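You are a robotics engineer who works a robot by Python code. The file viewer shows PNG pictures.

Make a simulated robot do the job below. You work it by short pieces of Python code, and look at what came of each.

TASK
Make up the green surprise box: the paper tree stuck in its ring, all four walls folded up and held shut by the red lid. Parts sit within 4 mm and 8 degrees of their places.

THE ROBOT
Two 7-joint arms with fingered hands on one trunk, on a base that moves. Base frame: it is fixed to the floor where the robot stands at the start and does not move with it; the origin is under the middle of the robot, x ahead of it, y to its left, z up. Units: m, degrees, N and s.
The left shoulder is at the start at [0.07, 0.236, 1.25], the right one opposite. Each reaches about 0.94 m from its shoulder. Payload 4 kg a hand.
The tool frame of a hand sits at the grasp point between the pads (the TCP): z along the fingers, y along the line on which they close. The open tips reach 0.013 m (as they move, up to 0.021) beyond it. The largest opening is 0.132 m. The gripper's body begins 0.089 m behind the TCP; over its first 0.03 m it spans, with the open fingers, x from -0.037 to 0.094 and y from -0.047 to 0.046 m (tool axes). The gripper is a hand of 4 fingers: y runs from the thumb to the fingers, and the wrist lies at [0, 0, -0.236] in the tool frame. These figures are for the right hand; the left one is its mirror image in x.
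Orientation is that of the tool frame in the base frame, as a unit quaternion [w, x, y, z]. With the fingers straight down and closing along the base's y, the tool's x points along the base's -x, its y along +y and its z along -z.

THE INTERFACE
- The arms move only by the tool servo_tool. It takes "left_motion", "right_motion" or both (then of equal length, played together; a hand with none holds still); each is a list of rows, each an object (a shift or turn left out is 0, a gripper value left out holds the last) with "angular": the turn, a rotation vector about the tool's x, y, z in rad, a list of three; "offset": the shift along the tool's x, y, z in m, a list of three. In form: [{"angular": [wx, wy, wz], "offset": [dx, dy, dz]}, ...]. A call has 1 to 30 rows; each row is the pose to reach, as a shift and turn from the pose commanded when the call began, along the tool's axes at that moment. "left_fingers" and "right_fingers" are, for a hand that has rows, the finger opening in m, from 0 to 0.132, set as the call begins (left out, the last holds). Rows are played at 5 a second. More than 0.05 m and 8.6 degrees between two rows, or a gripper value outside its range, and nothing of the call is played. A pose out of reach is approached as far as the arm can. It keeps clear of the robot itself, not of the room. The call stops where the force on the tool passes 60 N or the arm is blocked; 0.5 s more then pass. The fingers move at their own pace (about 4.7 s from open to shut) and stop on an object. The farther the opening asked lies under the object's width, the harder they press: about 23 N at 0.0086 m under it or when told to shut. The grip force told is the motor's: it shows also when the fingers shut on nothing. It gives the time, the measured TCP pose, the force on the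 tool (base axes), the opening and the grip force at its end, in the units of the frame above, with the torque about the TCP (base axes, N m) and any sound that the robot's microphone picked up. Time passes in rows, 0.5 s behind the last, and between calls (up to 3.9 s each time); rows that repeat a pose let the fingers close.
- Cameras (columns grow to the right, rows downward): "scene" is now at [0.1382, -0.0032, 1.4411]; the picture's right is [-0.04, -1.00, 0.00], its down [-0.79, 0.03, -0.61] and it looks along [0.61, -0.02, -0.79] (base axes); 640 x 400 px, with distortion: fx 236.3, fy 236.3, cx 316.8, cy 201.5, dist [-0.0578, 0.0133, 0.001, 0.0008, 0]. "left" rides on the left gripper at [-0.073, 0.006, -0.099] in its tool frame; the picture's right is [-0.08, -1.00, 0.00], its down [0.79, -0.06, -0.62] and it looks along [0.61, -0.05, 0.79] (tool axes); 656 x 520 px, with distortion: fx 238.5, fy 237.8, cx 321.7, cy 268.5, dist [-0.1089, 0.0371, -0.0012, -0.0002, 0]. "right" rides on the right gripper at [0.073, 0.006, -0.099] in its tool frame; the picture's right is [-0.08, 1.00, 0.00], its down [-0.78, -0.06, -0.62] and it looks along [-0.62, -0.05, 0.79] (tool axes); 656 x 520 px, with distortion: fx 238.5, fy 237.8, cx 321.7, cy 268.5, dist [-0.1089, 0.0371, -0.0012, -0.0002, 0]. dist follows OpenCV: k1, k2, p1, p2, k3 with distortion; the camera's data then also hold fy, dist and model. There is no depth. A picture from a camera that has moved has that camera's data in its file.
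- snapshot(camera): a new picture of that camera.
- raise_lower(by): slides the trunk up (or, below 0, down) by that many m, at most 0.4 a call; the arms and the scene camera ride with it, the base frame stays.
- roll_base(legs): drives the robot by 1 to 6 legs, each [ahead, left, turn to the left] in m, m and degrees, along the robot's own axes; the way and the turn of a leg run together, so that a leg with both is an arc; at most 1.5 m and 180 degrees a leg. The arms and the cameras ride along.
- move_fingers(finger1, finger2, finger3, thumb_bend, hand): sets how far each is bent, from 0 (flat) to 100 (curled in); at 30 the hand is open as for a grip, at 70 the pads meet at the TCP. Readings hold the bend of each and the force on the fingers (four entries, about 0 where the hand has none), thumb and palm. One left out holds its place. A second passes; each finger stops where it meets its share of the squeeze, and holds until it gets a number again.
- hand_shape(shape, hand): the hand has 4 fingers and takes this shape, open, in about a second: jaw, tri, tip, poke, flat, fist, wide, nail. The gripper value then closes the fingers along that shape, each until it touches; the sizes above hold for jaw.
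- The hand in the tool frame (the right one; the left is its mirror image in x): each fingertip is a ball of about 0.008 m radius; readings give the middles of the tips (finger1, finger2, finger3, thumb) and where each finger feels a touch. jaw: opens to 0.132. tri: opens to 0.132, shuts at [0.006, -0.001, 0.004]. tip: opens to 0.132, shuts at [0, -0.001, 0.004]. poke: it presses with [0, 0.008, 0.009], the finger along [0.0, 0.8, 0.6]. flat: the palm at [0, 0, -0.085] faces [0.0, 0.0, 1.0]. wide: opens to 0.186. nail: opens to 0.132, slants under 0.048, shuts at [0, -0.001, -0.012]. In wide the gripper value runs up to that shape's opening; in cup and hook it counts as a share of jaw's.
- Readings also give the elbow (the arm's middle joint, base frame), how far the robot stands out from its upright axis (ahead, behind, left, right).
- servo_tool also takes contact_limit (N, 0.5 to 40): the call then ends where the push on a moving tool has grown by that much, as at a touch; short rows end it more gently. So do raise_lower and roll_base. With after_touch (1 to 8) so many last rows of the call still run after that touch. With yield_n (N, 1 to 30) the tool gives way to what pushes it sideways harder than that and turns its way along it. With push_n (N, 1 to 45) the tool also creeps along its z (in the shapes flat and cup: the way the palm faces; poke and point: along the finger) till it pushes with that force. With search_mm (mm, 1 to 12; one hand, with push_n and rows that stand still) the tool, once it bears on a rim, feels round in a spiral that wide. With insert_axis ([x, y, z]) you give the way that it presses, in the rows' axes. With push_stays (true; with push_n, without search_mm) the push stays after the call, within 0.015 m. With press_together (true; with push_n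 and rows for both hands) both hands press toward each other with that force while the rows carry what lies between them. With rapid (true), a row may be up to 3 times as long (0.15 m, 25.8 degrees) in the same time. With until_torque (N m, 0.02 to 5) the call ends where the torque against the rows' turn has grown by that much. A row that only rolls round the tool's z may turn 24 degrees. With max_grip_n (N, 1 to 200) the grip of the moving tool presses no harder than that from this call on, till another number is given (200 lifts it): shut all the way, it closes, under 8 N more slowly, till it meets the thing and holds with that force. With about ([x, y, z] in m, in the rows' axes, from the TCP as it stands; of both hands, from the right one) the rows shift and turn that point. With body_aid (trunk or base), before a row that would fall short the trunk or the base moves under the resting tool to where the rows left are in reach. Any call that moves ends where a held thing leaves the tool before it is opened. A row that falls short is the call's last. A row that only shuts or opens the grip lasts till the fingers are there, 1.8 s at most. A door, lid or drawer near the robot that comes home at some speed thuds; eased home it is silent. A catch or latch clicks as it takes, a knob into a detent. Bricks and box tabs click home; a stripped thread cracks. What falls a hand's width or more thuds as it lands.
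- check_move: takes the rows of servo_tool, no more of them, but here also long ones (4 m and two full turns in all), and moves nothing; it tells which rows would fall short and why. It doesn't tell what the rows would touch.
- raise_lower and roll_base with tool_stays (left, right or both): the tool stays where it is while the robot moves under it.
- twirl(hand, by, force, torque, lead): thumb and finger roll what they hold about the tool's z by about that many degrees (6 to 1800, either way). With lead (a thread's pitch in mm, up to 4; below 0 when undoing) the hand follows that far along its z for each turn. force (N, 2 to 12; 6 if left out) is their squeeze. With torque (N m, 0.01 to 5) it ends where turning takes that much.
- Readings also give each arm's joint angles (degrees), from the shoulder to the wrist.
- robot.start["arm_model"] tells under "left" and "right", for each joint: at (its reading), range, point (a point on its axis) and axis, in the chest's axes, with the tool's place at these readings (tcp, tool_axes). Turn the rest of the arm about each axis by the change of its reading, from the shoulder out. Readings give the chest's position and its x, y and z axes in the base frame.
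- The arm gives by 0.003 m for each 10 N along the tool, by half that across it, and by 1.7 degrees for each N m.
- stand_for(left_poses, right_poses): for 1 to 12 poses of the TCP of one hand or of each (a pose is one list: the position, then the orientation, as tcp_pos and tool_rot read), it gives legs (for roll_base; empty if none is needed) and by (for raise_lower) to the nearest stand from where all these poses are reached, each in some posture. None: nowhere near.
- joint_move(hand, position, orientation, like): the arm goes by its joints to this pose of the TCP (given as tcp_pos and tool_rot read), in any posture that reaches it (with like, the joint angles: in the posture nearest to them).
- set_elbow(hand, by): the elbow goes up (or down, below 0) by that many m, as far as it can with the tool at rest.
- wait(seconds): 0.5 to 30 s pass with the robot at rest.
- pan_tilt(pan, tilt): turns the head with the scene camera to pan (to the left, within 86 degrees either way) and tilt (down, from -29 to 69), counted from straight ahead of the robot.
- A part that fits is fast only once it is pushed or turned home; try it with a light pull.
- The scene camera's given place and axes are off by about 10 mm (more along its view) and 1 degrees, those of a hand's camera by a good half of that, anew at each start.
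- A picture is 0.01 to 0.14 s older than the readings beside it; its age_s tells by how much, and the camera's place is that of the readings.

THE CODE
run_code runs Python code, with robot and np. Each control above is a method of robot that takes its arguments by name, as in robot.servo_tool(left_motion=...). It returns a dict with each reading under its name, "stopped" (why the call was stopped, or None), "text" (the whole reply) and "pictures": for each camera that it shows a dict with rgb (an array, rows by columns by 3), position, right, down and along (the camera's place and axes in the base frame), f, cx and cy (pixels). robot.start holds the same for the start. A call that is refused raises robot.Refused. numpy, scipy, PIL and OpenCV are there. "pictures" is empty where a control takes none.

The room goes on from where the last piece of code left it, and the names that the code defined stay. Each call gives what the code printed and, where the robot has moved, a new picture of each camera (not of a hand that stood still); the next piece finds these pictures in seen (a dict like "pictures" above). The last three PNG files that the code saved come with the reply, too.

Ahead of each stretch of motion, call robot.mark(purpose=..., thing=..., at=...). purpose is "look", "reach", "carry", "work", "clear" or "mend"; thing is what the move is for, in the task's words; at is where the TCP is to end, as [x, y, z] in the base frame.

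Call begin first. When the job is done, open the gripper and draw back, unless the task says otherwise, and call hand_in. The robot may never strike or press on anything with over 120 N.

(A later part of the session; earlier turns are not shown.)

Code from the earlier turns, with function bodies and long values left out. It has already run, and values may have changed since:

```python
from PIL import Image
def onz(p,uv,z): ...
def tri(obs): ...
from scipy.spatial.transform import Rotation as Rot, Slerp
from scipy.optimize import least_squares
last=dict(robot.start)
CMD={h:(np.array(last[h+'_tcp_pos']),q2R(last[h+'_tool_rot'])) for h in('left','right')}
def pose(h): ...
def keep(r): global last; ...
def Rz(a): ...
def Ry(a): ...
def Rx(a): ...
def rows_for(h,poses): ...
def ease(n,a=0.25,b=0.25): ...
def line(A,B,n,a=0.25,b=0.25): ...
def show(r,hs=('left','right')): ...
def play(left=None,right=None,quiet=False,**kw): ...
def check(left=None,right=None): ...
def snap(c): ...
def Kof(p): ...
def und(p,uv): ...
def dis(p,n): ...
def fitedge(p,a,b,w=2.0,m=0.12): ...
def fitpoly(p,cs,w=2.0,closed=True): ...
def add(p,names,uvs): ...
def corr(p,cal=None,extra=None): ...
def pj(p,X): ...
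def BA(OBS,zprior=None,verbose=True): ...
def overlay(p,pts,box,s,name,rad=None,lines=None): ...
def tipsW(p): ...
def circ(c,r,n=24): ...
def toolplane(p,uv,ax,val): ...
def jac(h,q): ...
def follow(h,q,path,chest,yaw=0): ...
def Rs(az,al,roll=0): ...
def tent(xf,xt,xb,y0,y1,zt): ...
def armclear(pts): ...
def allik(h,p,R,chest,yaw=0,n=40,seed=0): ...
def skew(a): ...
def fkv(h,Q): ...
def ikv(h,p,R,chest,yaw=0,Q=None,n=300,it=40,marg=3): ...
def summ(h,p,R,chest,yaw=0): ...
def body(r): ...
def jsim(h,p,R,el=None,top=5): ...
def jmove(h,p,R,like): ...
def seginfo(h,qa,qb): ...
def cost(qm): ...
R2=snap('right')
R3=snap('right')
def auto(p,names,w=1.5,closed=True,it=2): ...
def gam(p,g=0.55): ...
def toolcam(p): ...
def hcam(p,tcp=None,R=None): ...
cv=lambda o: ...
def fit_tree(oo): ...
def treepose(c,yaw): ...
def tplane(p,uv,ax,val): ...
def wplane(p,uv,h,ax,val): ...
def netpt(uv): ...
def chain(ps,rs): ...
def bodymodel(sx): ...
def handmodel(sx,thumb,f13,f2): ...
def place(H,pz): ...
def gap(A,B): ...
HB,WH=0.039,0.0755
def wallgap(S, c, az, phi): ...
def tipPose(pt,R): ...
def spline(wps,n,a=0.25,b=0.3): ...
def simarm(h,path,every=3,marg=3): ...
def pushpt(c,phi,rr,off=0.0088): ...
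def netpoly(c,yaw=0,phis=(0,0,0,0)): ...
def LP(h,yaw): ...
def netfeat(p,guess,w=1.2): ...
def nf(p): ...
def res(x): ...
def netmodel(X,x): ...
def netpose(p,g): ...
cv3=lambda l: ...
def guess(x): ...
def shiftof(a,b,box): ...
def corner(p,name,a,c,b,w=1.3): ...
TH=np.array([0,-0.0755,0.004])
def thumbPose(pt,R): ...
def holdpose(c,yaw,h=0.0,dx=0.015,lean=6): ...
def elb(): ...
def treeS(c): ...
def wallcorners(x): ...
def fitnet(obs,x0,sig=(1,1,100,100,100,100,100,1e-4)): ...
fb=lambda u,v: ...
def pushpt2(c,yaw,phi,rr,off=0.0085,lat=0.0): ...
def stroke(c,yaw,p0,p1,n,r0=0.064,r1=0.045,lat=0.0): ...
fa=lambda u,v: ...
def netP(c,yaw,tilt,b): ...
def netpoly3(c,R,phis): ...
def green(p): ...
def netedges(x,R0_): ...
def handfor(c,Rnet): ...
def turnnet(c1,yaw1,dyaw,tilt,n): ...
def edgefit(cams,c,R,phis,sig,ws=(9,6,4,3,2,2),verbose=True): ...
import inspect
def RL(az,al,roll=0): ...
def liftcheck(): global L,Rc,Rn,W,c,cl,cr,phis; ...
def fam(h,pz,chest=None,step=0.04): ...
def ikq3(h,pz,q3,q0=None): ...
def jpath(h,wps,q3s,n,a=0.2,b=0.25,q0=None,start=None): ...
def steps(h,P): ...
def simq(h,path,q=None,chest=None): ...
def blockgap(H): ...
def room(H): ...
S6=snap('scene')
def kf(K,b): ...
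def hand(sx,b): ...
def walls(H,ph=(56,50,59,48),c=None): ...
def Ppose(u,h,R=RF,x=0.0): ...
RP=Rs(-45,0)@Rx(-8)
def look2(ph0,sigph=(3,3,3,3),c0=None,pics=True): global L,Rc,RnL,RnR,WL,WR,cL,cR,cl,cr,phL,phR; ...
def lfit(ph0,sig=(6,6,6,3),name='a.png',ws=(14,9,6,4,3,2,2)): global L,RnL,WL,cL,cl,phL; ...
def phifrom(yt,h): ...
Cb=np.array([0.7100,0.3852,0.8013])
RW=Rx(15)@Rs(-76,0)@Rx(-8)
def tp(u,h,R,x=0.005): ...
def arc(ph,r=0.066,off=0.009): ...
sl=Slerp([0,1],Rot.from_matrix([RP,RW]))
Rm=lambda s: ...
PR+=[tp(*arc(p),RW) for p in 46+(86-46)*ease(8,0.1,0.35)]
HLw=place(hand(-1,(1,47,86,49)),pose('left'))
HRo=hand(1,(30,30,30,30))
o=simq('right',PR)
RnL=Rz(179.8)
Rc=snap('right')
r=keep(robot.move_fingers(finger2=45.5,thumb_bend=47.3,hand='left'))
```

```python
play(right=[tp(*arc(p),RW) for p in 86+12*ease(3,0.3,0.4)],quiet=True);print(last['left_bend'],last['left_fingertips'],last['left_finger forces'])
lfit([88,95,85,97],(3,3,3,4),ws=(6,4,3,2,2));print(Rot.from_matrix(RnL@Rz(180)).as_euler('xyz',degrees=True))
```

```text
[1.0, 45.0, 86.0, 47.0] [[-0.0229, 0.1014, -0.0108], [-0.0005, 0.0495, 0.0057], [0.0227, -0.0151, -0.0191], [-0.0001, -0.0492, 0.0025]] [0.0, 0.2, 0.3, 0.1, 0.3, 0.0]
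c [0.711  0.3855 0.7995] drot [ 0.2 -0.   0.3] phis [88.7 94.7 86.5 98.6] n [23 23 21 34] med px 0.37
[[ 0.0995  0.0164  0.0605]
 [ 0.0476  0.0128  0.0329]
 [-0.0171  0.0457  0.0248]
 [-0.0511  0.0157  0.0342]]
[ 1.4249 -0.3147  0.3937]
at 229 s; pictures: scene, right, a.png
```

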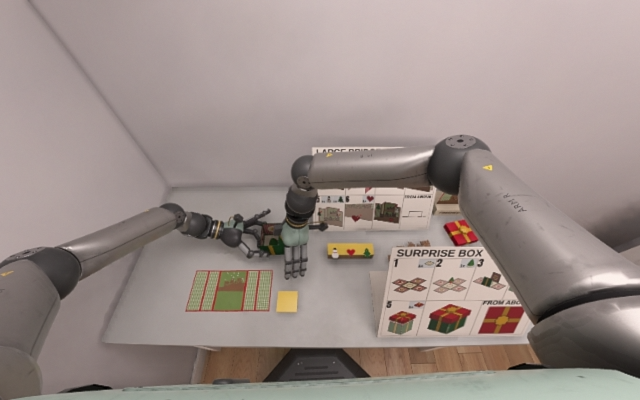

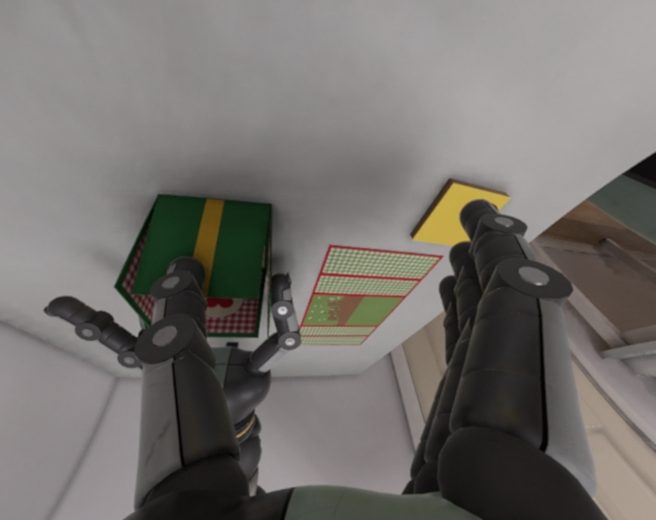

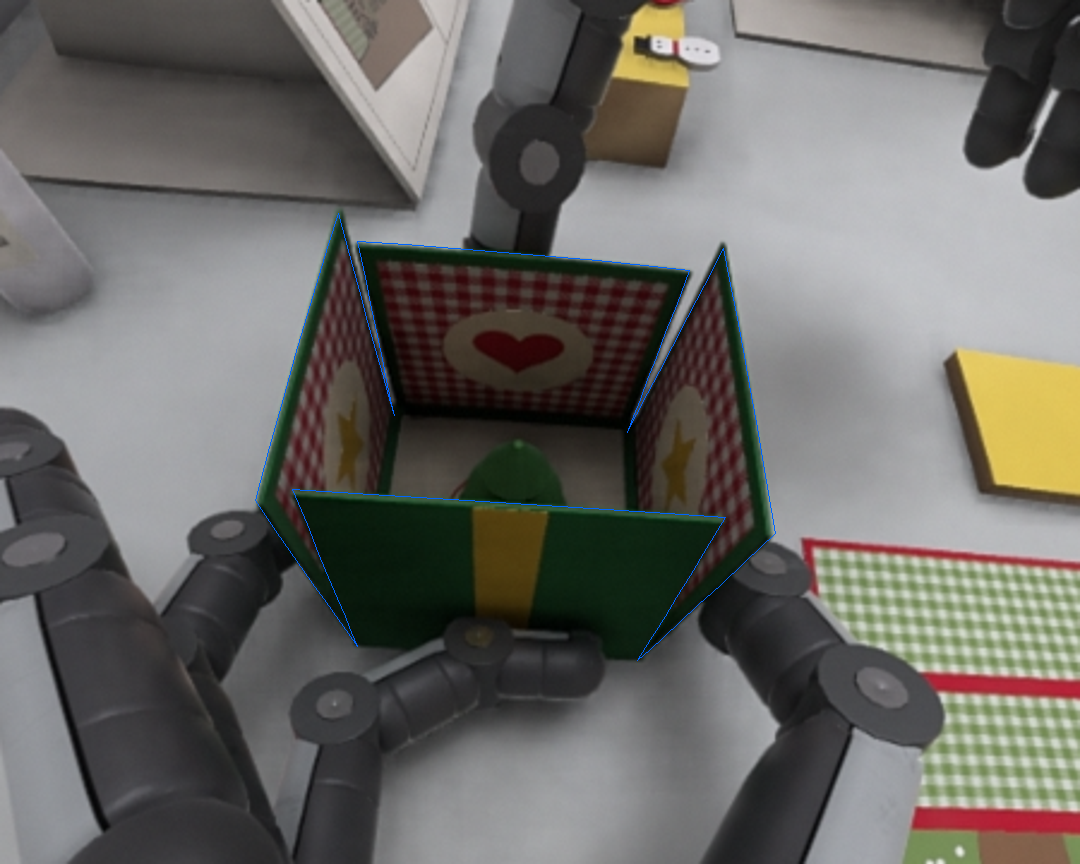

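```python
r=keep(robot.move_fingers(finger2=49.5,thumb_bend=50,hand='left'));print(last['left_bend'],last['left_finger forces'],last['left_fingertips'])
if min(last['left_finger forces'][1],last['left_finger forces'][4])<2:
    r=keep(robot.wait(seconds=0.6));print(last['left_bend'],last['left_finger forces'],last['left_fingertips'])
lfit([93,95,93,98],(2,2,2,2),ws=(4,3,2,2));print(Rot.from_matrix(RnL@Rz(180)).as_euler('xyz',degrees=True))
cs6=corr(S6);overlay(cs6,[],np.array([450,210,505,252]),18,'b.png')
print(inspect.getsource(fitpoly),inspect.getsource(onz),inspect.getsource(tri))
ims=[]
for nm in('Rr0','R1','R2','R3','R4'):
    p=hcam(globals()[nm]);uv=pj(p,np.array([0.72,-0.285,0.815]))[0];print(nm,p['position'].round(3),uv.round(0))
```

```text
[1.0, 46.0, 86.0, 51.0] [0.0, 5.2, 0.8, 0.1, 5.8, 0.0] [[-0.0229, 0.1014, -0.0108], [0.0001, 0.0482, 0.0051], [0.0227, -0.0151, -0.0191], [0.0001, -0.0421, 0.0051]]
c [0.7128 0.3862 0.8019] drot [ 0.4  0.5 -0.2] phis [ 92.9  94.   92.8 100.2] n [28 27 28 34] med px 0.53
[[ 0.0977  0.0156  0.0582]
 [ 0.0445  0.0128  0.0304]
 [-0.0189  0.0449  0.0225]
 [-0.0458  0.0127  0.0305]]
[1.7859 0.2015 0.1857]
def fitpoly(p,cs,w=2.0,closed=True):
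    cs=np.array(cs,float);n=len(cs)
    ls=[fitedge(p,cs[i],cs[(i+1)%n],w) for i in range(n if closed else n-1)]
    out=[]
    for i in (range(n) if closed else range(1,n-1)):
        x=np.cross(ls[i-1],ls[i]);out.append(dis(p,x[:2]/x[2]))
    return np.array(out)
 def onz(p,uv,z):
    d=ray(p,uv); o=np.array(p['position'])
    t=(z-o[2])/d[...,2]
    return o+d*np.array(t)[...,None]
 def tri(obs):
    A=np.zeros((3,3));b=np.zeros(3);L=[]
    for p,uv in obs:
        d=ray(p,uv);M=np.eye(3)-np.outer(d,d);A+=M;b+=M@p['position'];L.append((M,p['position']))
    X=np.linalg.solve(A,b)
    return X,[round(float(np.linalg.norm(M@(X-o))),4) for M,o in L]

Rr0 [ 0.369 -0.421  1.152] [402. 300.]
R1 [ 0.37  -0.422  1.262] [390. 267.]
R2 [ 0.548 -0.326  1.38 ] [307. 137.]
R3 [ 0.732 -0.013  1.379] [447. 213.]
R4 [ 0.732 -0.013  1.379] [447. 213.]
at 230 s; pictures: scene, left, a.png, b.png
```

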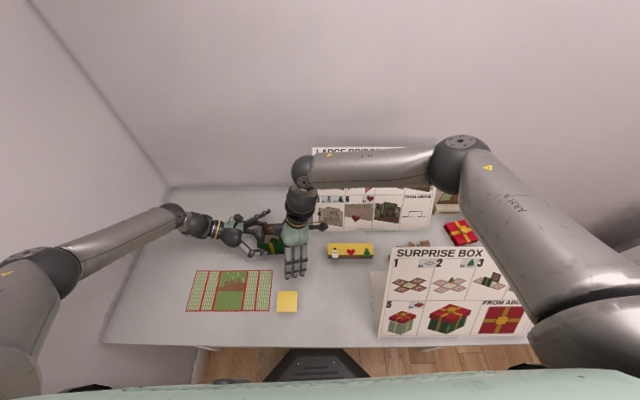

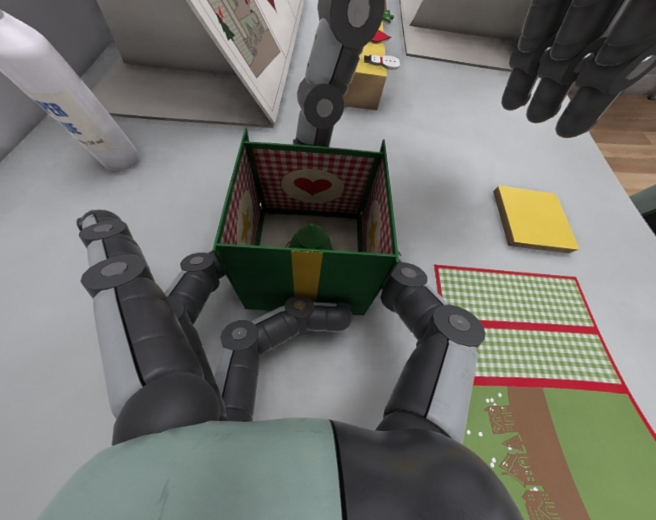

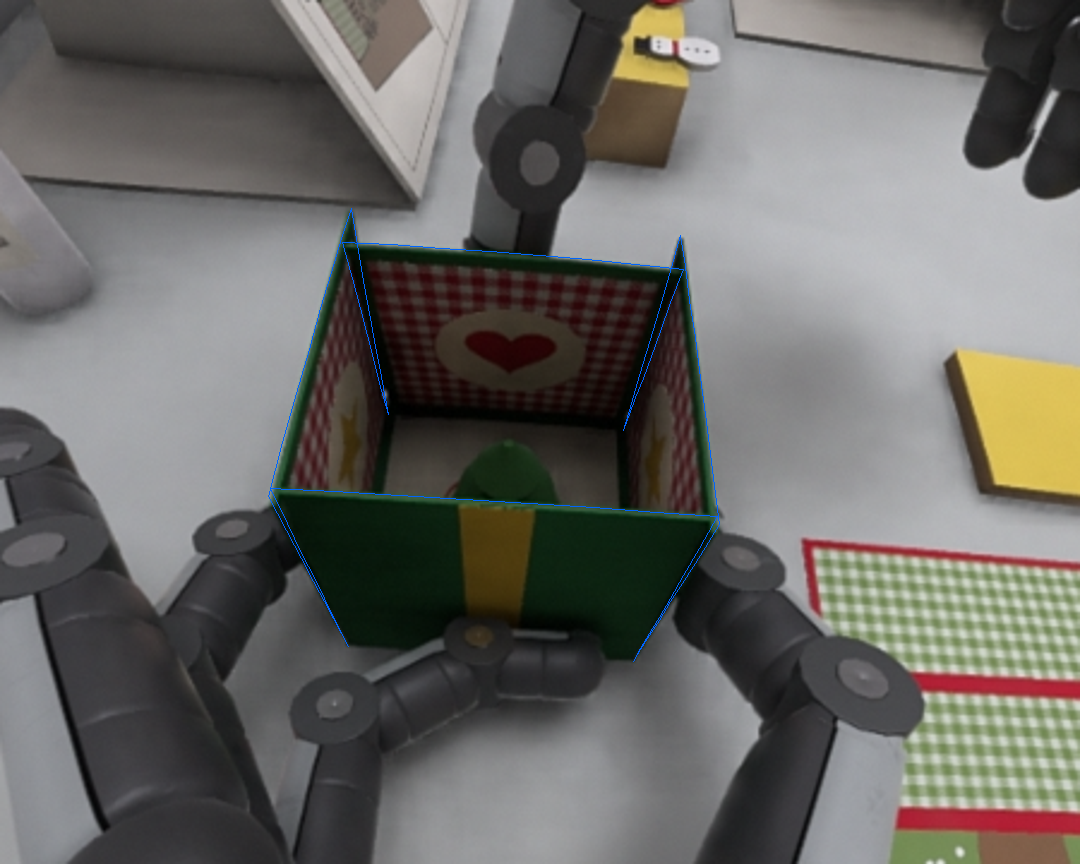

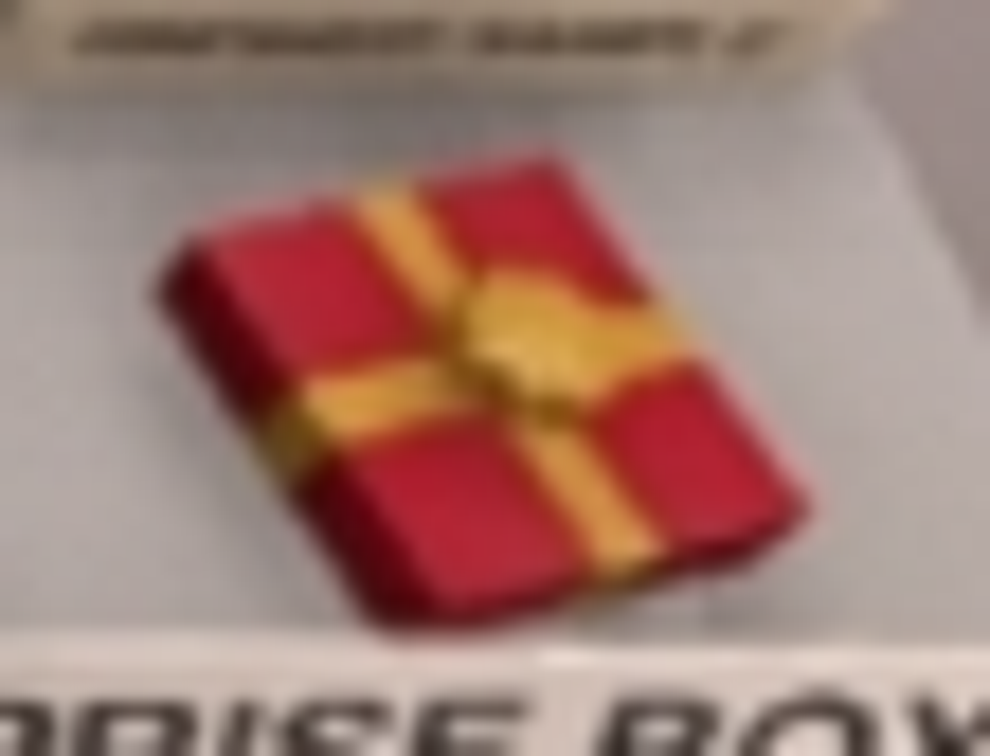

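```python
cs_=np.array([(460.05,222.2),(480.4,217.8),(494.8,237.6),(474.5,243.7)])
X=onz(cs6,cs_,0.822);print(X.round(4),X.mean(0),np.linalg.norm(X-np.roll(X,1,0),axis=1).round(4))
e=(X[0]-X[3]+X[1]-X[2])+Rz(90)@(X[1]-X[0]+X[2]-X[3]);yawL=np.degrees(np.arctan2(e[1],e[0]));print(yawL)
def lidlines(c,R,hw=0.043,h=0.022):
    sq=np.array([[1,1],[1,-1],[-1,-1],[-1,1],[1,1]])*hw
    top=c+np.c_[sq,np.zeros(5)]@R.T;bot=c+np.c_[sq,-h*np.ones(5)]@R.T
    return [top,bot]+[[top[i],bot[i]] for i in range(4)]
Cl=X.mean(0);ims=[]
for p in(hcam(R2),hcam(R3),corr(snap('scene'))):
    uv=pj(p,Cl)[0].astype(int);ims.append(overlay(p,[],np.r_[uv-50,uv+50],5,None,lines=lidlines(Cl,Rz(yawL))))
Image.fromarray(np.hstack(ims)).save('a.png')
RLID=Rs(-90+yawL,0);ABV=(Cl+[0,0,0.06],RLID)
PR=spline([CMD['right'],tp(0.075,0.085,Rx(12)@Rs(-76,0)@Rx(-6)),(np.array([0.69,0.12,0.94]),Rx(4)@RLID),(np.array([0.715,-0.10,0.955]),RLID),(Cl+[-0.003,0.045,0.11],RLID),ABV],24,0.2,0.25)
H115=hand(1,(35,35,35,35))
for i,s in enumerate(PR):
    if i%2==0 or i==23:H=place(H115,s);print(s[0].round(3),room(H),walls(H,(93,98,93,95)))
o=simq('right',PR+[(Cl+[0,0,-0.005],RLID)]);print(steps('right',PR),len(o),[armclear(p)[0] for q,p in o][::2],o[-1][0].round(0));check(right=PR)
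```

```text
[[ 0.7566 -0.2373  0.822 ]
 [ 0.772  -0.3245  0.822 ]
 [ 0.6873 -0.3394  0.822 ]
 [ 0.6678 -0.2537  0.822 ]] [ 0.7209 -0.2887  0.822 ] [0.0903 0.0886 0.0859 0.0879]
10.815167964609454
[0.643 0.322 0.879] {'desk': 0.062, 'block': 0.08, 'c1': 0.151, 'c2': 0.119} [0.025, 0.006, 0.031, 0.069]
[0.642 0.298 0.89 ] {'desk': 0.075, 'block': 0.066, 'c1': 0.133, 'c2': 0.105} [0.038, 0.033, 0.042, 0.093]
[0.649 0.248 0.911] {'desk': 0.096, 'block': 0.06, 'c1': 0.107, 'c2': 0.085} [0.088, 0.088, 0.085, 0.147]
[0.669 0.185 0.928] {'desk': 0.113, 'block': 0.071, 'c1': 0.068, 'c2': 0.074} [0.158, 0.155, 0.147, 0.214]
[0.69 0.12 0.94] {'desk': 0.125, 'block': 0.082, 'c1': 0.048, 'c2': 0.06} [0.224, 0.224, 0.216, 0.283]
[0.704 0.053 0.947] {'desk': 0.133, 'block': 0.091, 'c1': 0.055, 'c2': 0.051} [0.287, 0.291, 0.283, 0.351]
[ 0.712 -0.017  0.952] {'desk': 0.138, 'block': 0.11, 'c1': 0.063, 'c2': 0.046} [0.355, 0.361, 0.353, 0.421]
[ 0.715 -0.091  0.955] {'desk': 0.142, 'block': 0.161, 'c1': 0.066, 'c2': 0.045} [0.428, 0.435, 0.427, 0.494]
[ 0.716 -0.169  0.955] {'desk': 0.142, 'block': 0.227, 'c1': 0.068, 'c2': 0.043} [0.502, 0.509, 0.503, 0.566]
[ 0.718 -0.236  0.937] {'desk': 0.124, 'block': 0.282, 'c1': 0.066, 'c2': 0.056} [0.559, 0.567, 0.559, 0.625]
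[ 0.72  -0.271  0.905] {'desk': 0.092, 'block': 0.308, 'c1': 0.062, 'c2': 0.08} [0.585, 0.592, 0.585, 0.651]
[ 0.721 -0.287  0.885] {'desk': 0.072, 'block': 0.321, 'c1': 0.059, 'c2': 0.092} [0.596, 0.603, 0.595, 0.663]
[ 0.721 -0.289  0.882] {'desk': 0.069, 'block': 0.322, 'c1': 0.059, 'c2': 0.094} [0.597, 0.604, 0.597, 0.664]
(np.float64(0.0391), np.float64(1.8)) 25 [0.093, 0.097, 0.102, 0.103, 0.098, 0.112, 0.12, 0.124, 0.126, 0.121, 0.101, 0.088, 0.047] [  78.   51. -123.   54.  -50.   16.  -89.]
every row is in reach
right fingertips at the last pose, as now bent (base frame): [[0.655, -0.326, 0.878], [0.65, -0.303, 0.878], [0.646, -0.281, 0.878], [0.797, -0.274, 0.878]]
at 230 s; pictures: scene, a.png
```

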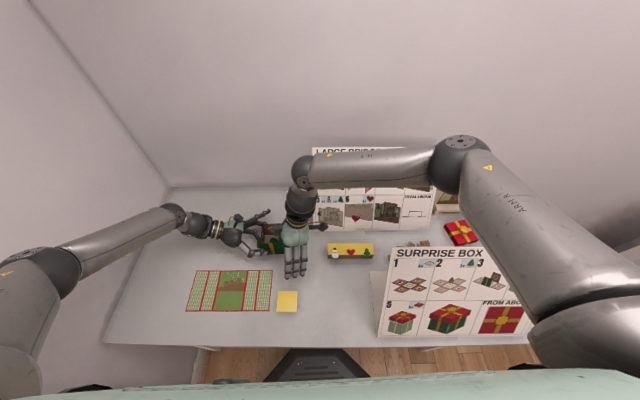

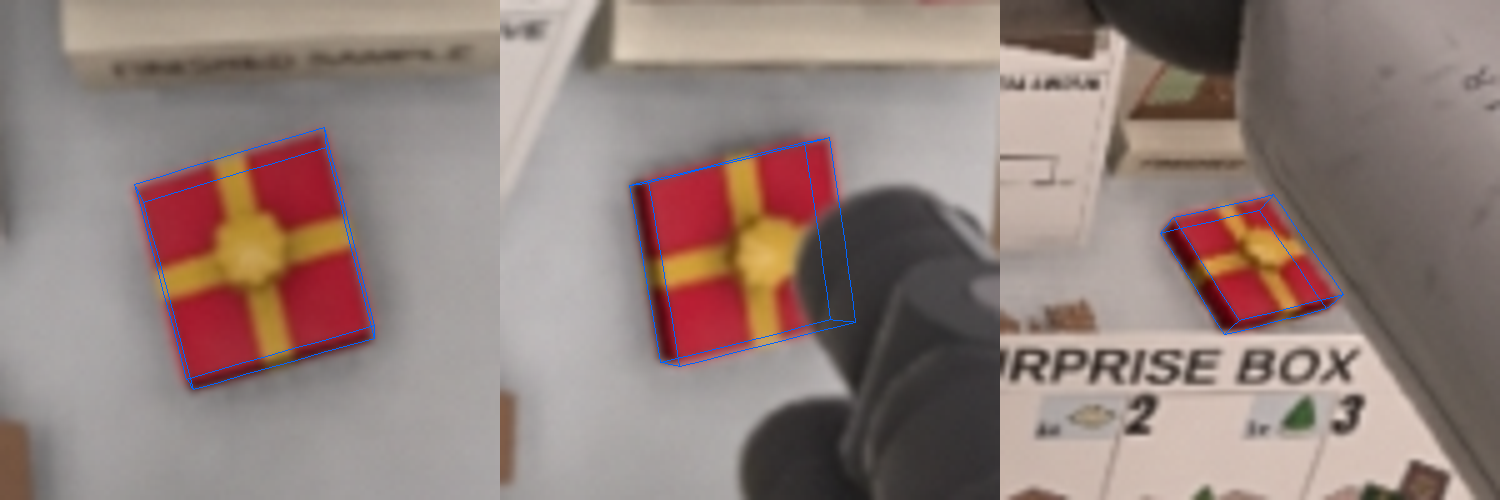

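```python
robot.mark(purpose='reach',thing='red lid',at=[0.72,-0.289,0.817])
play(right=PR,right_fingers=0.11);elb();print(last['left_finger forces'],last['left_tcp_pos'])
lfit([93,95,93,99],(2,2,2,3),ws=(6,4,3,2,2))
Rc=snap('right');cr=hcam(Rc);overlay(cr,[],np.array([200,90,450,300]),4.5,'b.png',lines=lidlines(Cl,Rz(yawL)));
```

```text
t 235.3 stopped: None
right pos [0.7232, -0.2894, 0.8832] rot [0.002, 0.773, -0.635, -0.003] F [0.1, -0.4, 0.5] T [-0.05, 0.01, -0.02] open 0.1106 grip 0.0
   ff [0.1, 0.0, 0.0, 0.0, 0.1, 0.0] tips [[0.0231, 0.0626, 0.0067], [0.0003, 0.0631, 0.0059], [-0.0223, 0.0632, 0.0052], [-0.0004, -0.0636, 0.0034]] q [88.2, 55.6, -123.0, 63.2, -58.2, 13.8, -89.4] elbow [0.472, -0.2564, 1.3337]
  > left_touch: [-, [-0.0004, 0.044, 0.0045], [0.0185, -0.0141, -0.0113], [0.0005, -0.0328, 0.0042]]
  > right joints allow a turn about the tool's z of: [280.0, -90.0]
right arm clear of cards (0.091, 0.137)
[0.0, 5.4, 0.7, 0.0, 5.6, 0.0] [0.7079, 0.4033, 0.8352]
c [0.713  0.3859 0.8022] drot [-0.   0.2 -0.1] phis [92.8 93.8 92.8 99.4] n [27 27 28 36] med px 0.55
[[ 0.0974  0.0157  0.0589]
 [ 0.0454  0.0136  0.0302]
 [-0.0202  0.0451  0.0225]
 [-0.0458  0.0146  0.0321]]
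at 235 s; pictures: scene, right, a.png, b.png
```

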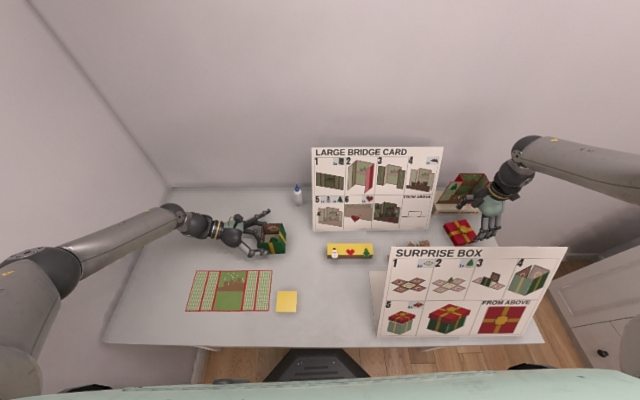

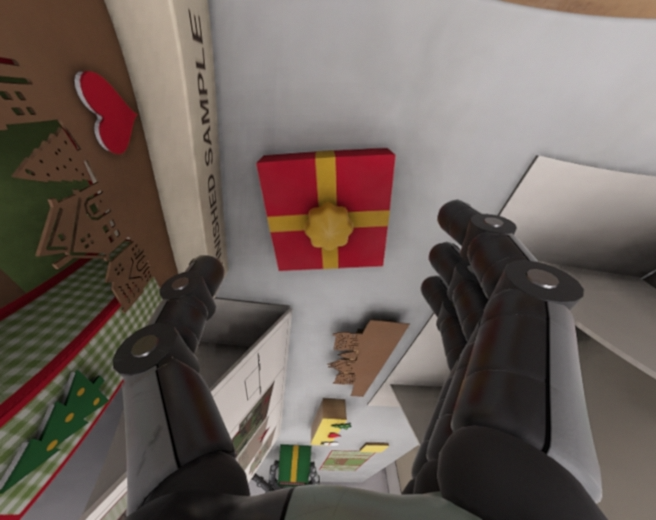

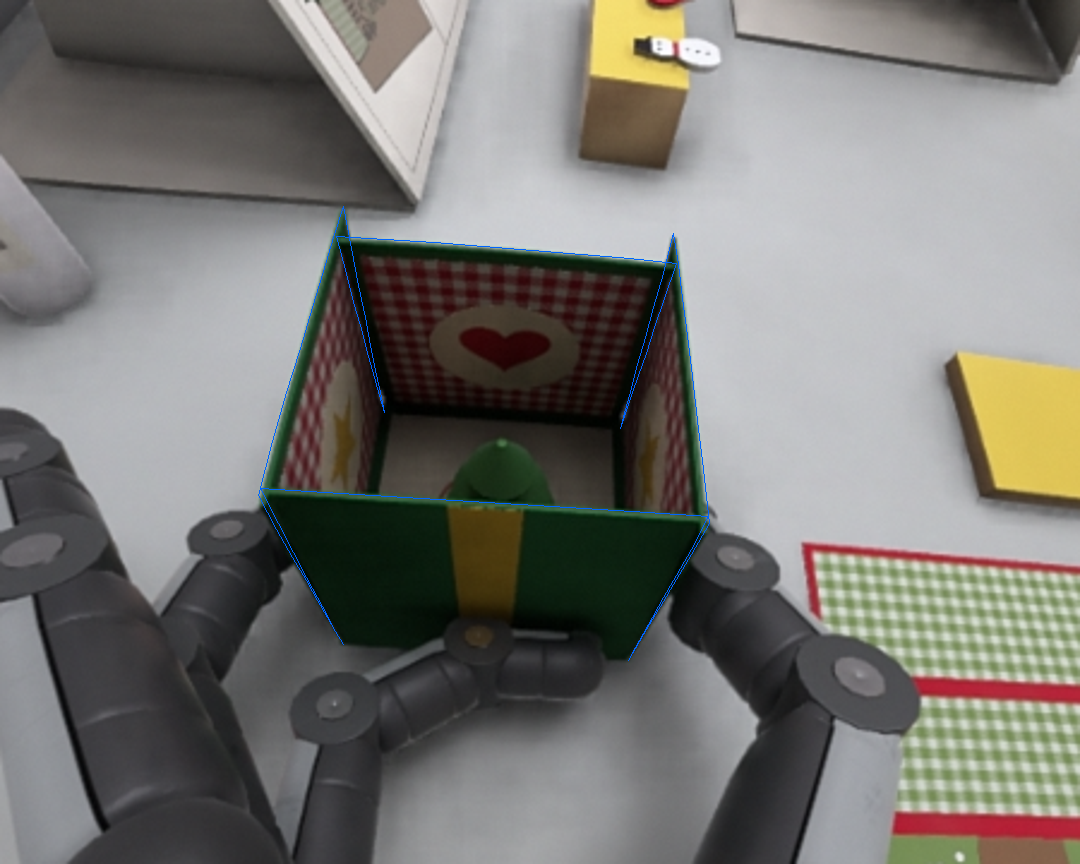

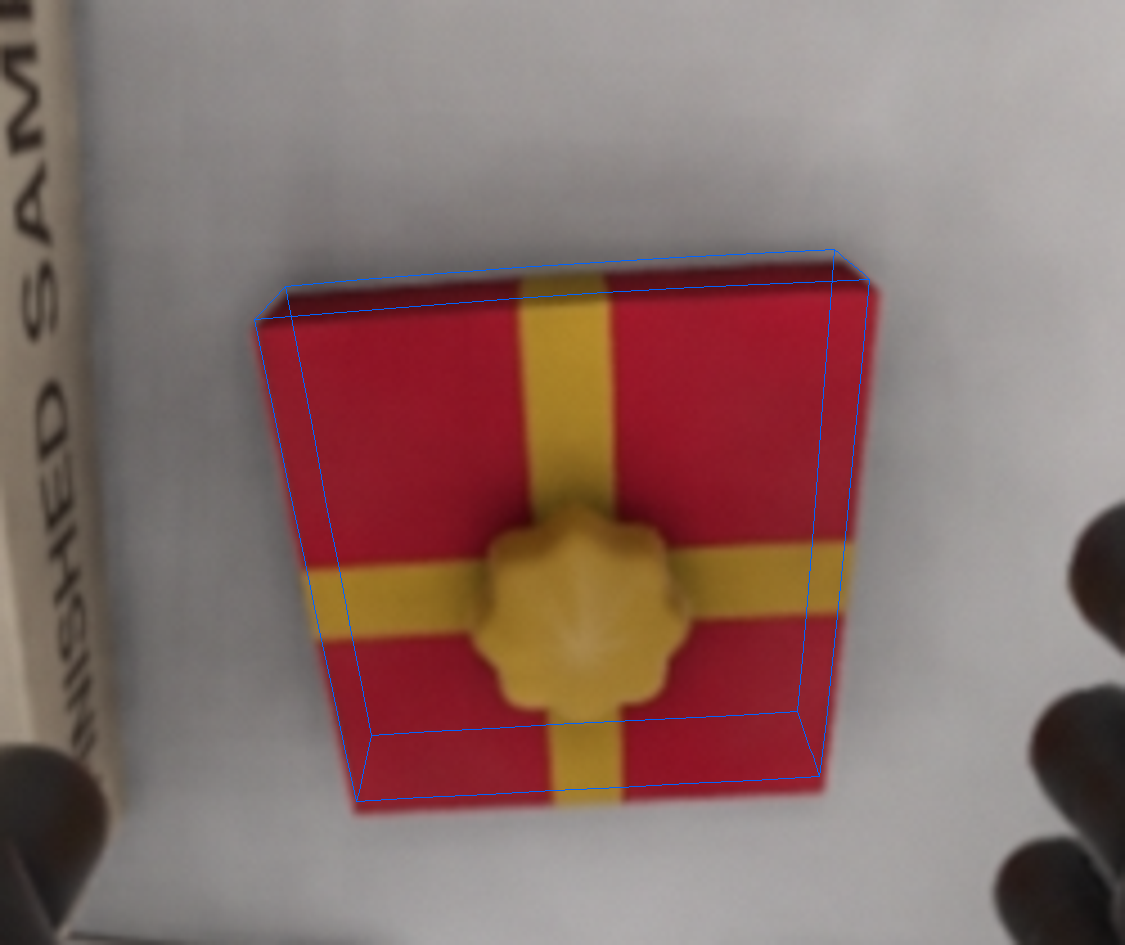

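```python
f=lambda a:(np.array(a,float)+0.5)/4.5-0.5+[200,90]
top=fitpoly(cr,f([(253,325),(880,287),(825,792),(354,814)]),w=1.8);print(top,f([(253,325),(880,287),(825,792),(354,814)]))
bot=f([(285,297),(843,260)]);RL1=Rc
B=onz(cr,bot,0.801);print(B,np.linalg.norm(B[0]-B[1]))
for z in(0.817,0.819,0.821,0.823):
    X=onz(cr,f([(253,325),(880,287),(825,792),(354,814)]),z);e=(X[0]-X[1]+X[3]-X[2])+Rz(90)@(X[0]-X[3]+X[1]-X[2])
    print(z,X.mean(0),np.linalg.norm(X-np.roll(X,1,0),axis=1).round(4),np.degrees(np.arctan2(e[1],e[0])).round(2),(X[:2]-B)[:,:2].round(4).tolist())
print('stand',onz(cr,np.array([[214,130],[222,230]]),0.801),onz(cr,np.array([[186,130],[203,230]]),0.821))
```

```text
[[255.6638 162.3776]
 [394.9803 153.7957]
 [382.5905 265.6478]
 [278.4128 270.4319]] [[255.8333 161.8333]
 [395.1667 153.3889]
 [382.9444 265.6111]
 [278.2778 270.5   ]]
[[ 0.7711 -0.3214  0.801 ]
 [ 0.6852 -0.3378  0.801 ]] 0.08742110867652575
0.817 [ 0.7196 -0.2842  0.817 ] [0.0911 0.0907 0.0914 0.0911] 10.48 [[0.0015, 0.0006], [-0.0018, 0.0004]]
0.819 [ 0.7198 -0.2852  0.819 ] [0.09   0.0896 0.0903 0.09  ] 10.48 [[0.001, 0.0001], [-0.0012, 0.0001]]
0.821 [ 0.72   -0.2861  0.821 ] [0.0889 0.0885 0.0892 0.0889] 10.48 [[0.0006, -0.0004], [-0.0006, -0.0002]]
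0.823 [ 0.7202 -0.2871  0.823 ] [0.0878 0.0874 0.088  0.0878] 10.48 [[0.0001, -0.001], [0.0001, -0.0005]]
stand [[ 0.8043 -0.3349  0.801 ]
 [ 0.8073 -0.2569  0.801 ]] [[ 0.8138 -0.3366  0.821 ]
 [ 0.8142 -0.2672  0.821 ]]
at 235 s; pictures: none, as the robot has not moved
```

```python
A=CMD['right'];RLID=Rs(-90+10.3,0);d=np.array([-0.003,0.0028,-0.0635])
PR=[(A[0]+d*[min(1,2*s),min(1,2*s),s],RLID) for s in ease(6,0.2,0.5)]
play(right=PR);elb()
Rc=snap('right');cr=hcam(Rc);RL2=Rc
overlay(cr,[],np.array([150,110,510,400]),3,'b.png',lines=lidlines(np.array([0.7201,-0.2866,0.822]),Rz(10.5),0.044));
```

```text
t 236.9 stopped: None
right pos [0.7202, -0.2871, 0.8179] rot [0.002, 0.769, -0.639, -0.003] F [-0.1, 0.0, -0.3] T [0.01, 0.0, 0.0] open 0.1106 grip 0.0
   ff [0.0, 0.0, 0.0, 0.1, 0.0, 0.0] tips [[0.0231, 0.0626, 0.0067], [0.0003, 0.0631, 0.0059], [-0.0223, 0.0632, 0.0052], [-0.0004, -0.0636, 0.0034]] q [78.8, 51.1, -122.3, 56.0, -51.1, 15.3, -88.4] elbow [0.4831, -0.2393, 1.2934]
  > left_touch: [-, [0.0001, 0.0438, 0.0051], [0.0171, -0.0139, -0.0116], [0.0001, -0.0335, 0.004]]
  > right joints allow a turn about the tool's z of: [290.0, -90.0]
right arm clear of cards (0.05, 0.114)
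at 237 s; pictures: scene, right, b.png
```

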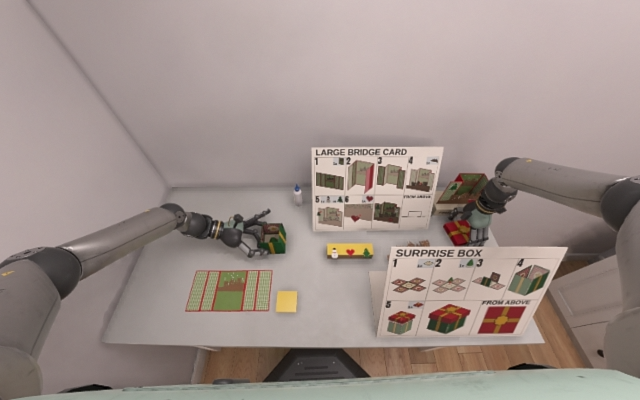

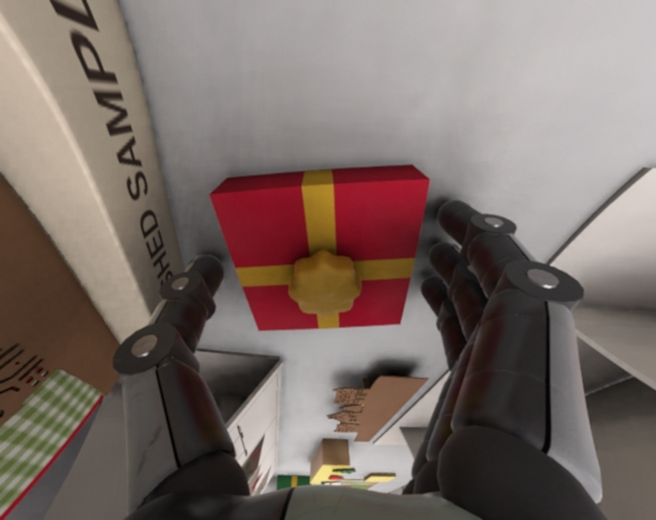

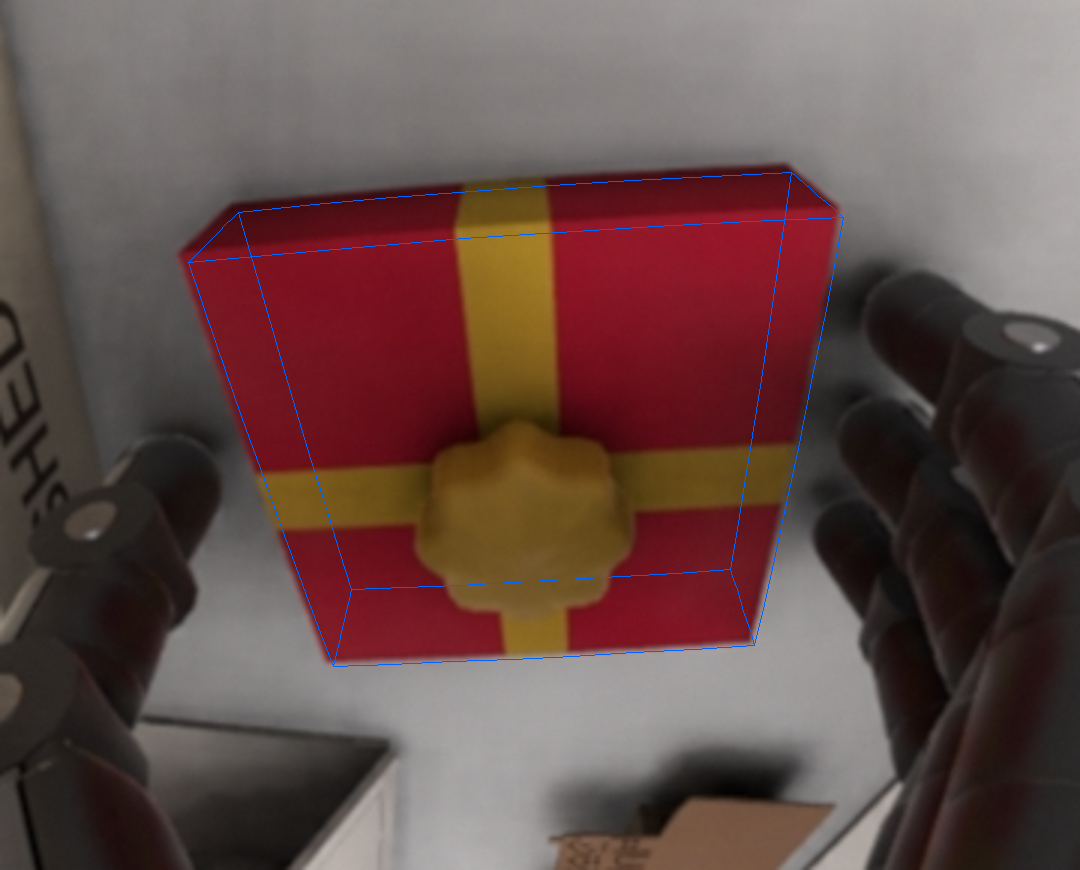

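```python
play(right=[CMD['right']],right_fingers=0.075,max_grip_n=14)
Rc=snap('right');cr=hcam(Rc)
overlay(cr,[],np.array([150,110,510,400]),3,'b.png');
```

```text
t 238.6 stopped: None
right pos [0.7205, -0.2871, 0.8181] rot [0.001, 0.769, -0.639, -0.002] F [0.7, 0.6, -0.4] T [-0.03, 0.05, 0.01] open 0.0776 grip 11.4
   ff [4.9, 4.7, 4.8, 0.1, 14.4, 0.1] tips [[0.0229, 0.0448, 0.0043], [0.0005, 0.0451, 0.0046], [-0.0232, 0.0456, 0.0051], [0.0003, -0.0535, 0.0038]] q [78.8, 51.1, -122.3, 56.0, -51.1, 15.3, -88.4] elbow [0.4831, -0.2393, 1.2934]
  > left_mean force: [-0.01, 0.17, 0.06]
  > left_touch: [-, [0.0, 0.044, 0.0043], [0.0177, -0.0145, -0.0111], [-0.0002, -0.0325, 0.004]]
  > right_mean force: [-0.06, 0.13, 0.09]
  > right_touch: [[0.0227, 0.0391, 0.0047], [0.0001, 0.0391, 0.0048], [-0.0228, 0.039, 0.0046], [0.0001, -0.0475, 0.0016]]
  > right joints allow a turn about the tool's z of: [290.0, -90.0]
at 239 s; pictures: scene, right, b.png
```

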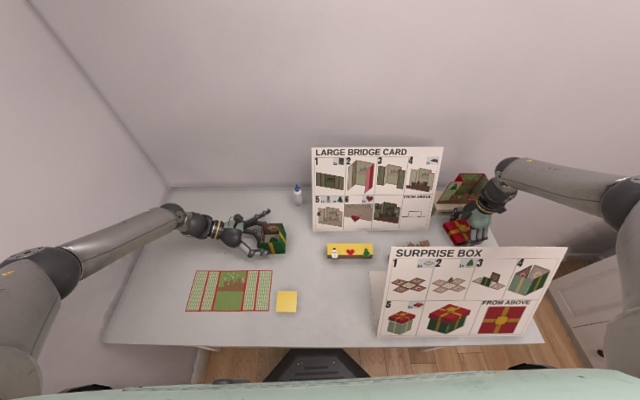

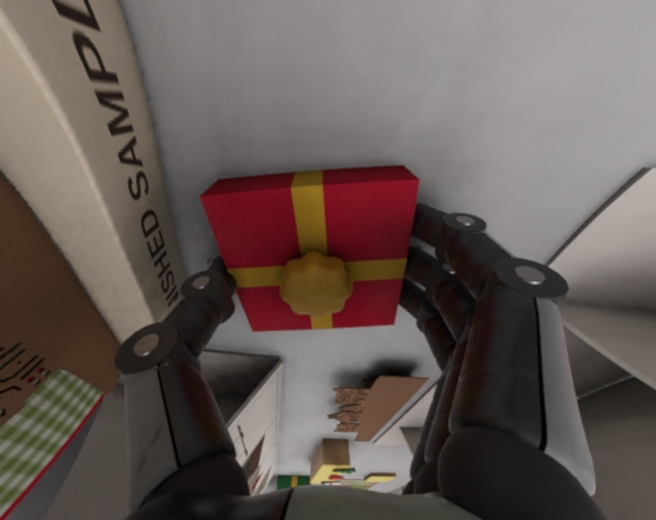

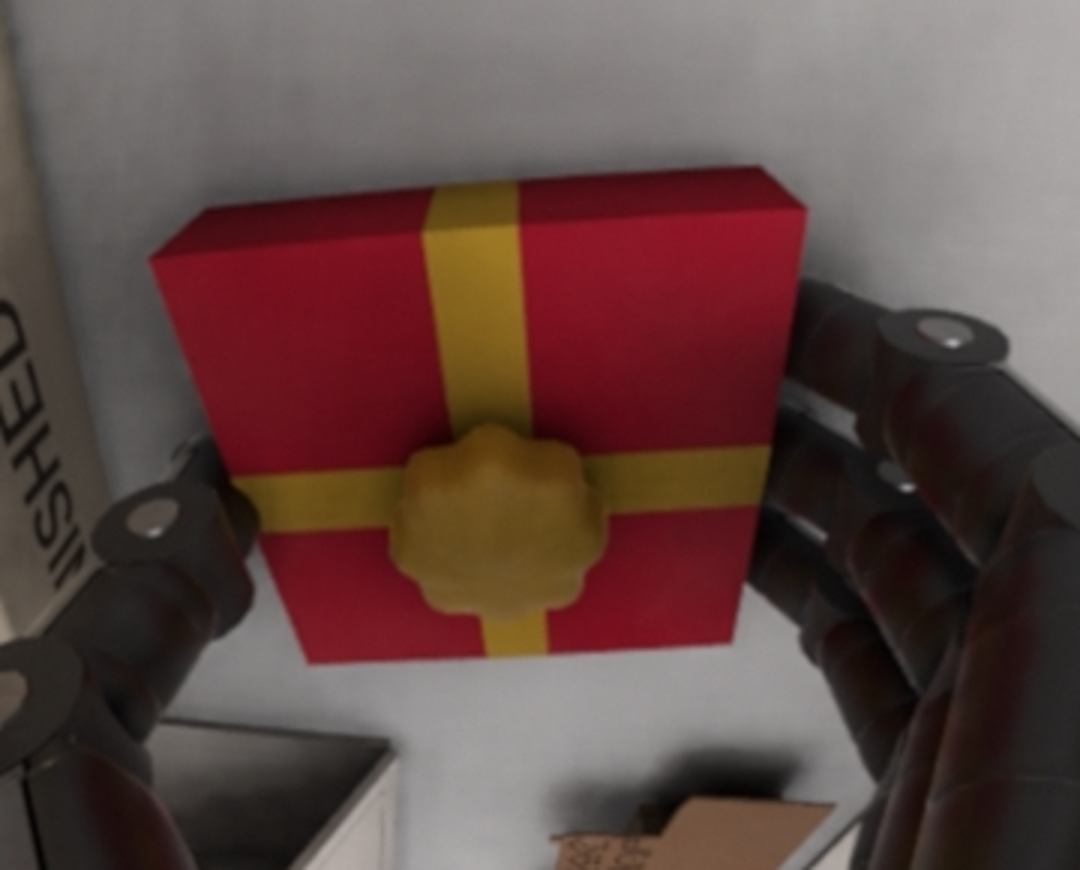

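```python
f=lambda a:(np.array(a,float)+0.5)/3-0.5+[150,110]
uvl=f([(151,261),(807,208),(733,642),(307,664),(207,209),(761,166)])
def lidfit(p,uvl,hw=0.044,refine=True):
    q=toolcam(p);uv=uvl.copy()
    if refine: uv[:4]=fitpoly(q,uvl[:4],w=2.5)
    def P(x):
        M=np.array([[hw,-hw,0],[hw,hw,0],[-hw,hw,0],[-hw,-hw,0],[hw,-hw,x[6]],[hw,hw,x[6]]]);return x[:3]+M@Rot.from_rotvec(x[3:6]).as_matrix().T
    so=least_squares(lambda x:((pj(q,P(x))-uv)*np.array([1,1,1,1,.3,.3])[:,None]).ravel(),np.r_[0,-0.004,-0.004,0,0,0,0.022],x_scale=[.001]*3+[.01]*3+[.001])
    print('lid top centre in tool',so.x[:3],'rot',np.degrees(so.x[3:6]).round(1),'h',so.x[6].round(4),'res',np.abs(so.fun).max().round(2));return so.x,uv
xl,uvl2=lidfit(Rc,uvl)
HRg=hand(1,(48,48,48,44));HLw=place(hand(-1,(1,45,86,52)),pose('left'))
bL=np.array([0.001,-0.0042,-0.004])
def lidpose(ctop,R): return (np.array(ctop)-R@bL,R)
Cb=np.array([0.714,0.3852,0.8013]);RB=Rs(-90,0)
HOV=lidpose(Cb+[0,-0.004,0.0755+0.022+0.016],RB);HOME=lidpose(Cb+[0,0,0.0765],RB)
for nm,s in(('hov',HOV),('half',lidpose(Cb+[0,0,0.087],RB)),('home',HOME)):
    H=place(HRg,s);D=np.linalg.norm(H[:,None,:3]-HLw[None,:,:3],axis=2)-H[:,None,3]-HLw[None,:,3];i,j=np.unravel_index(D.argmin(),D.shape)
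    ct=s[0]+s[1]@bL;lo=ct-[0.044,0.044,0.022];hi=ct+[0.044,0.044,0];dl=np.linalg.norm(HLw[:,:3]-np.clip(HLw[:,:3],lo,hi),axis=1)-HLw[:,3]
    print(nm,D.min().round(4),HRg[i].round(3),(HLw[j,:3]-Cb).round(3),'lid-left',dl.min().round(4),(HLw[dl.argmin(),:3]-Cb).round(3))
A=CMD['right']
PR=spline([A,(A[0]+[-0.001,0.006,0.04],RLID),(np.array([0.715,-0.21,0.925]),RLID),(np.array([0.712,-0.06,0.955]),Rs(-83,0)),(np.array([0.708,0.16,0.95]),Rs(-87,0)),(HOV[0]+[0,-0.05,0.018],RB),HOV],29,0.2,0.3)
for i,s in enumerate(PR):
    if i%3==0 or i==28:H=place(HRg,s);print(s[0].round(3),room(H),gap(H,HLw).round(3))
o=simq('right',PR+[HOME]);print(steps('right',PR),len(o),[armclear(p)[0] for q,p in o][::3],o[-1][0].round(0));simarm('right',PR+[HOME],every=100);check(right=PR+[HOME])
```

```text
lid top centre in tool [ 0.0011 -0.0049 -0.0048] rot [ 0.3  0.3 -0.1] h 0.022 res 0.32
hov 0.0373 [-0.043  0.    -0.11   0.01 ] [0.    0.076 0.159] lid-left 0.0105 [0.054 0.056 0.082]
half 0.0137 [-0.043  0.    -0.11   0.01 ] [0.    0.076 0.159] lid-left 0.0047 [0.048 0.051 0.052]
home 0.0068 [-0.043  0.    -0.11   0.01 ] [0.    0.076 0.159] lid-left -0.0032 [0.048 0.046 0.05 ]
[ 0.718 -0.286  0.822] {'desk': 0.009, 'block': 0.297, 'c1': 0.061, 'c2': 0.092} 0.634
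[ 0.717 -0.277  0.865] {'desk': 0.052, 'block': 0.304, 'c1': 0.068, 'c2': 0.088} 0.633
[ 0.715 -0.205  0.927] {'desk': 0.114, 'block': 0.245, 'c1': 0.078, 'c2': 0.049} 0.581
[ 0.713 -0.107  0.952] {'desk': 0.139, 'block': 0.167, 'c1': 0.081, 'c2': 0.058} 0.487
[ 0.711 -0.007  0.956] {'desk': 0.143, 'block': 0.106, 'c1': 0.08, 'c2': 0.061} 0.39
[0.709 0.094 0.953] {'desk': 0.14, 'block': 0.097, 'c1': 0.08, 'c2': 0.062} 0.293
[0.708 0.195 0.949] {'desk': 0.136, 'block': 0.093, 'c1': 0.117, 'c2': 0.06} 0.198
[0.709 0.29  0.939] {'desk': 0.126, 'block': 0.099, 'c1': 0.175, 'c2': 0.069} 0.117
[0.71  0.352 0.922] {'desk': 0.109, 'block': 0.132, 'c1': 0.218, 'c2': 0.112} 0.064
[0.71  0.38  0.912] {'desk': 0.099, 'block': 0.152, 'c1': 0.24, 'c2': 0.136} 0.039
[0.71  0.382 0.911] {'desk': 0.098, 'block': 0.154, 'c1': 0.241, 'c2': 0.138} 0.037
(np.float64(0.0364), np.float64(0.7)) 30 [0.049, 0.074, 0.114, 0.122, 0.121, 0.118, 0.147, 0.16, 0.163, 0.165] [  79.  -20. -113.   45.  -69.    6.  -22.]
0 [ 0.718 -0.286  0.822] [  79.   52. -122.   57.  -51.   15.  -88.] [ 0.48 -0.24  1.3 ] (0.049, 0.118) arm-arm 0.63
29 [0.71  0.386 0.874] [  79.  -20. -113.   45.  -69.    6.  -22.] [0.57 0.16 1.28] (0.148, 0.161) arm-arm 0.22
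every row is in reach
right fingertips at the last pose, as now bent (base frame): [[0.664, 0.363, 0.868], [0.664, 0.386, 0.868], [0.664, 0.409, 0.868], [0.763, 0.386, 0.869]]
at 239 s; pictures: scene
```

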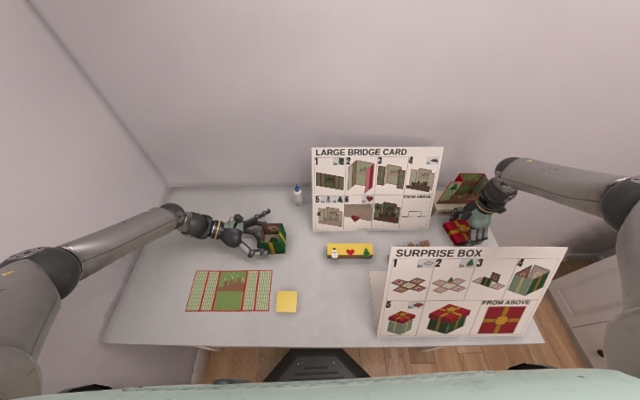

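```python
robot.mark(purpose='carry',thing='red lid',at=HOME[0].round(3).tolist())
play(right=PR);elb();print(last['left_finger forces'],last['left_tcp_pos'],last['left_fingertips'])
Rc=snap('right');cr=hcam(Rc);L=snap('left');cl=hcam(L)
xl,uvl2=lidfit(Rc,uvl2)
pm,Rm_=pose('right');ct=pm+Rm_@xl[:3];Rl=Rm_@Rot.from_rotvec(xl[3:6]).as_matrix()@RB.T;print(ct,Rot.from_matrix(Rl).as_euler('xyz',degrees=True),pm-CMD['right'][0])
ls=lidlines(ct,Rl,0.044)+netpoly3(Cb,Rz(180),[93,95.5,93,98])
overlay(cl,[],np.array([160,40,480,340]),3.2,'a.png',lines=ls);overlay(cr,[],np.array([160,90,480,360]),3.2,'b.png',lines=ls);
```

```text
t 245.6 stopped: None
right pos [0.7101, 0.3804, 0.9106] rot [0.001, 0.708, -0.706, -0.001] F [0.8, 0.7, -0.3] T [0.0, -0.01, -0.01] open 0.078 grip 7.5
   ff [2.8, 2.9, 2.8, 0.0, 8.5, 0.0] tips [[0.0235, 0.0459, 0.0053], [0.0002, 0.0461, 0.0053], [-0.0233, 0.0462, 0.0056], [-0.0001, -0.054, 0.0032]] q [84.6, -16.2, -111.6, 54.5, -70.4, 7.1, -17.4] elbow [0.5784, 0.141, 1.3169]
  > left_touch: [-, [-0.0005, 0.0443, 0.0057], [0.0181, -0.0141, -0.0109], [0.0006, -0.0337, 0.0037]]
  > right_touch: [[0.0227, 0.0396, 0.0052], [-0.0001, 0.0387, 0.0057], [-0.0224, 0.0392, 0.0045], [0.0006, -0.0474, 0.0005]]
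  > right joints allow a turn about the tool's z of: [200.0, -170.0]
right arm clear of cards (0.171, 0.173)
[0.0, 5.5, 0.9, 0.0, 5.8, 0.0] [0.7089, 0.4045, 0.8347] [[-0.0236, 0.1024, -0.0113], [0.0005, 0.0505, 0.0046], [0.0227, -0.0151, -0.0191], [-0.0005, -0.0407, 0.0028]]
lid top centre in tool [ 0.001  -0.0048 -0.005 ] rot [ 0.7 -0.  -0. ] h 0.0221 res 0.25
[0.7149 0.3794 0.9155] [ 0.0422 -0.5298  0.1782] [ 0.0003 -0.0018 -0.0002]
at 246 s; pictures: scene, right, a.png, b.png
```

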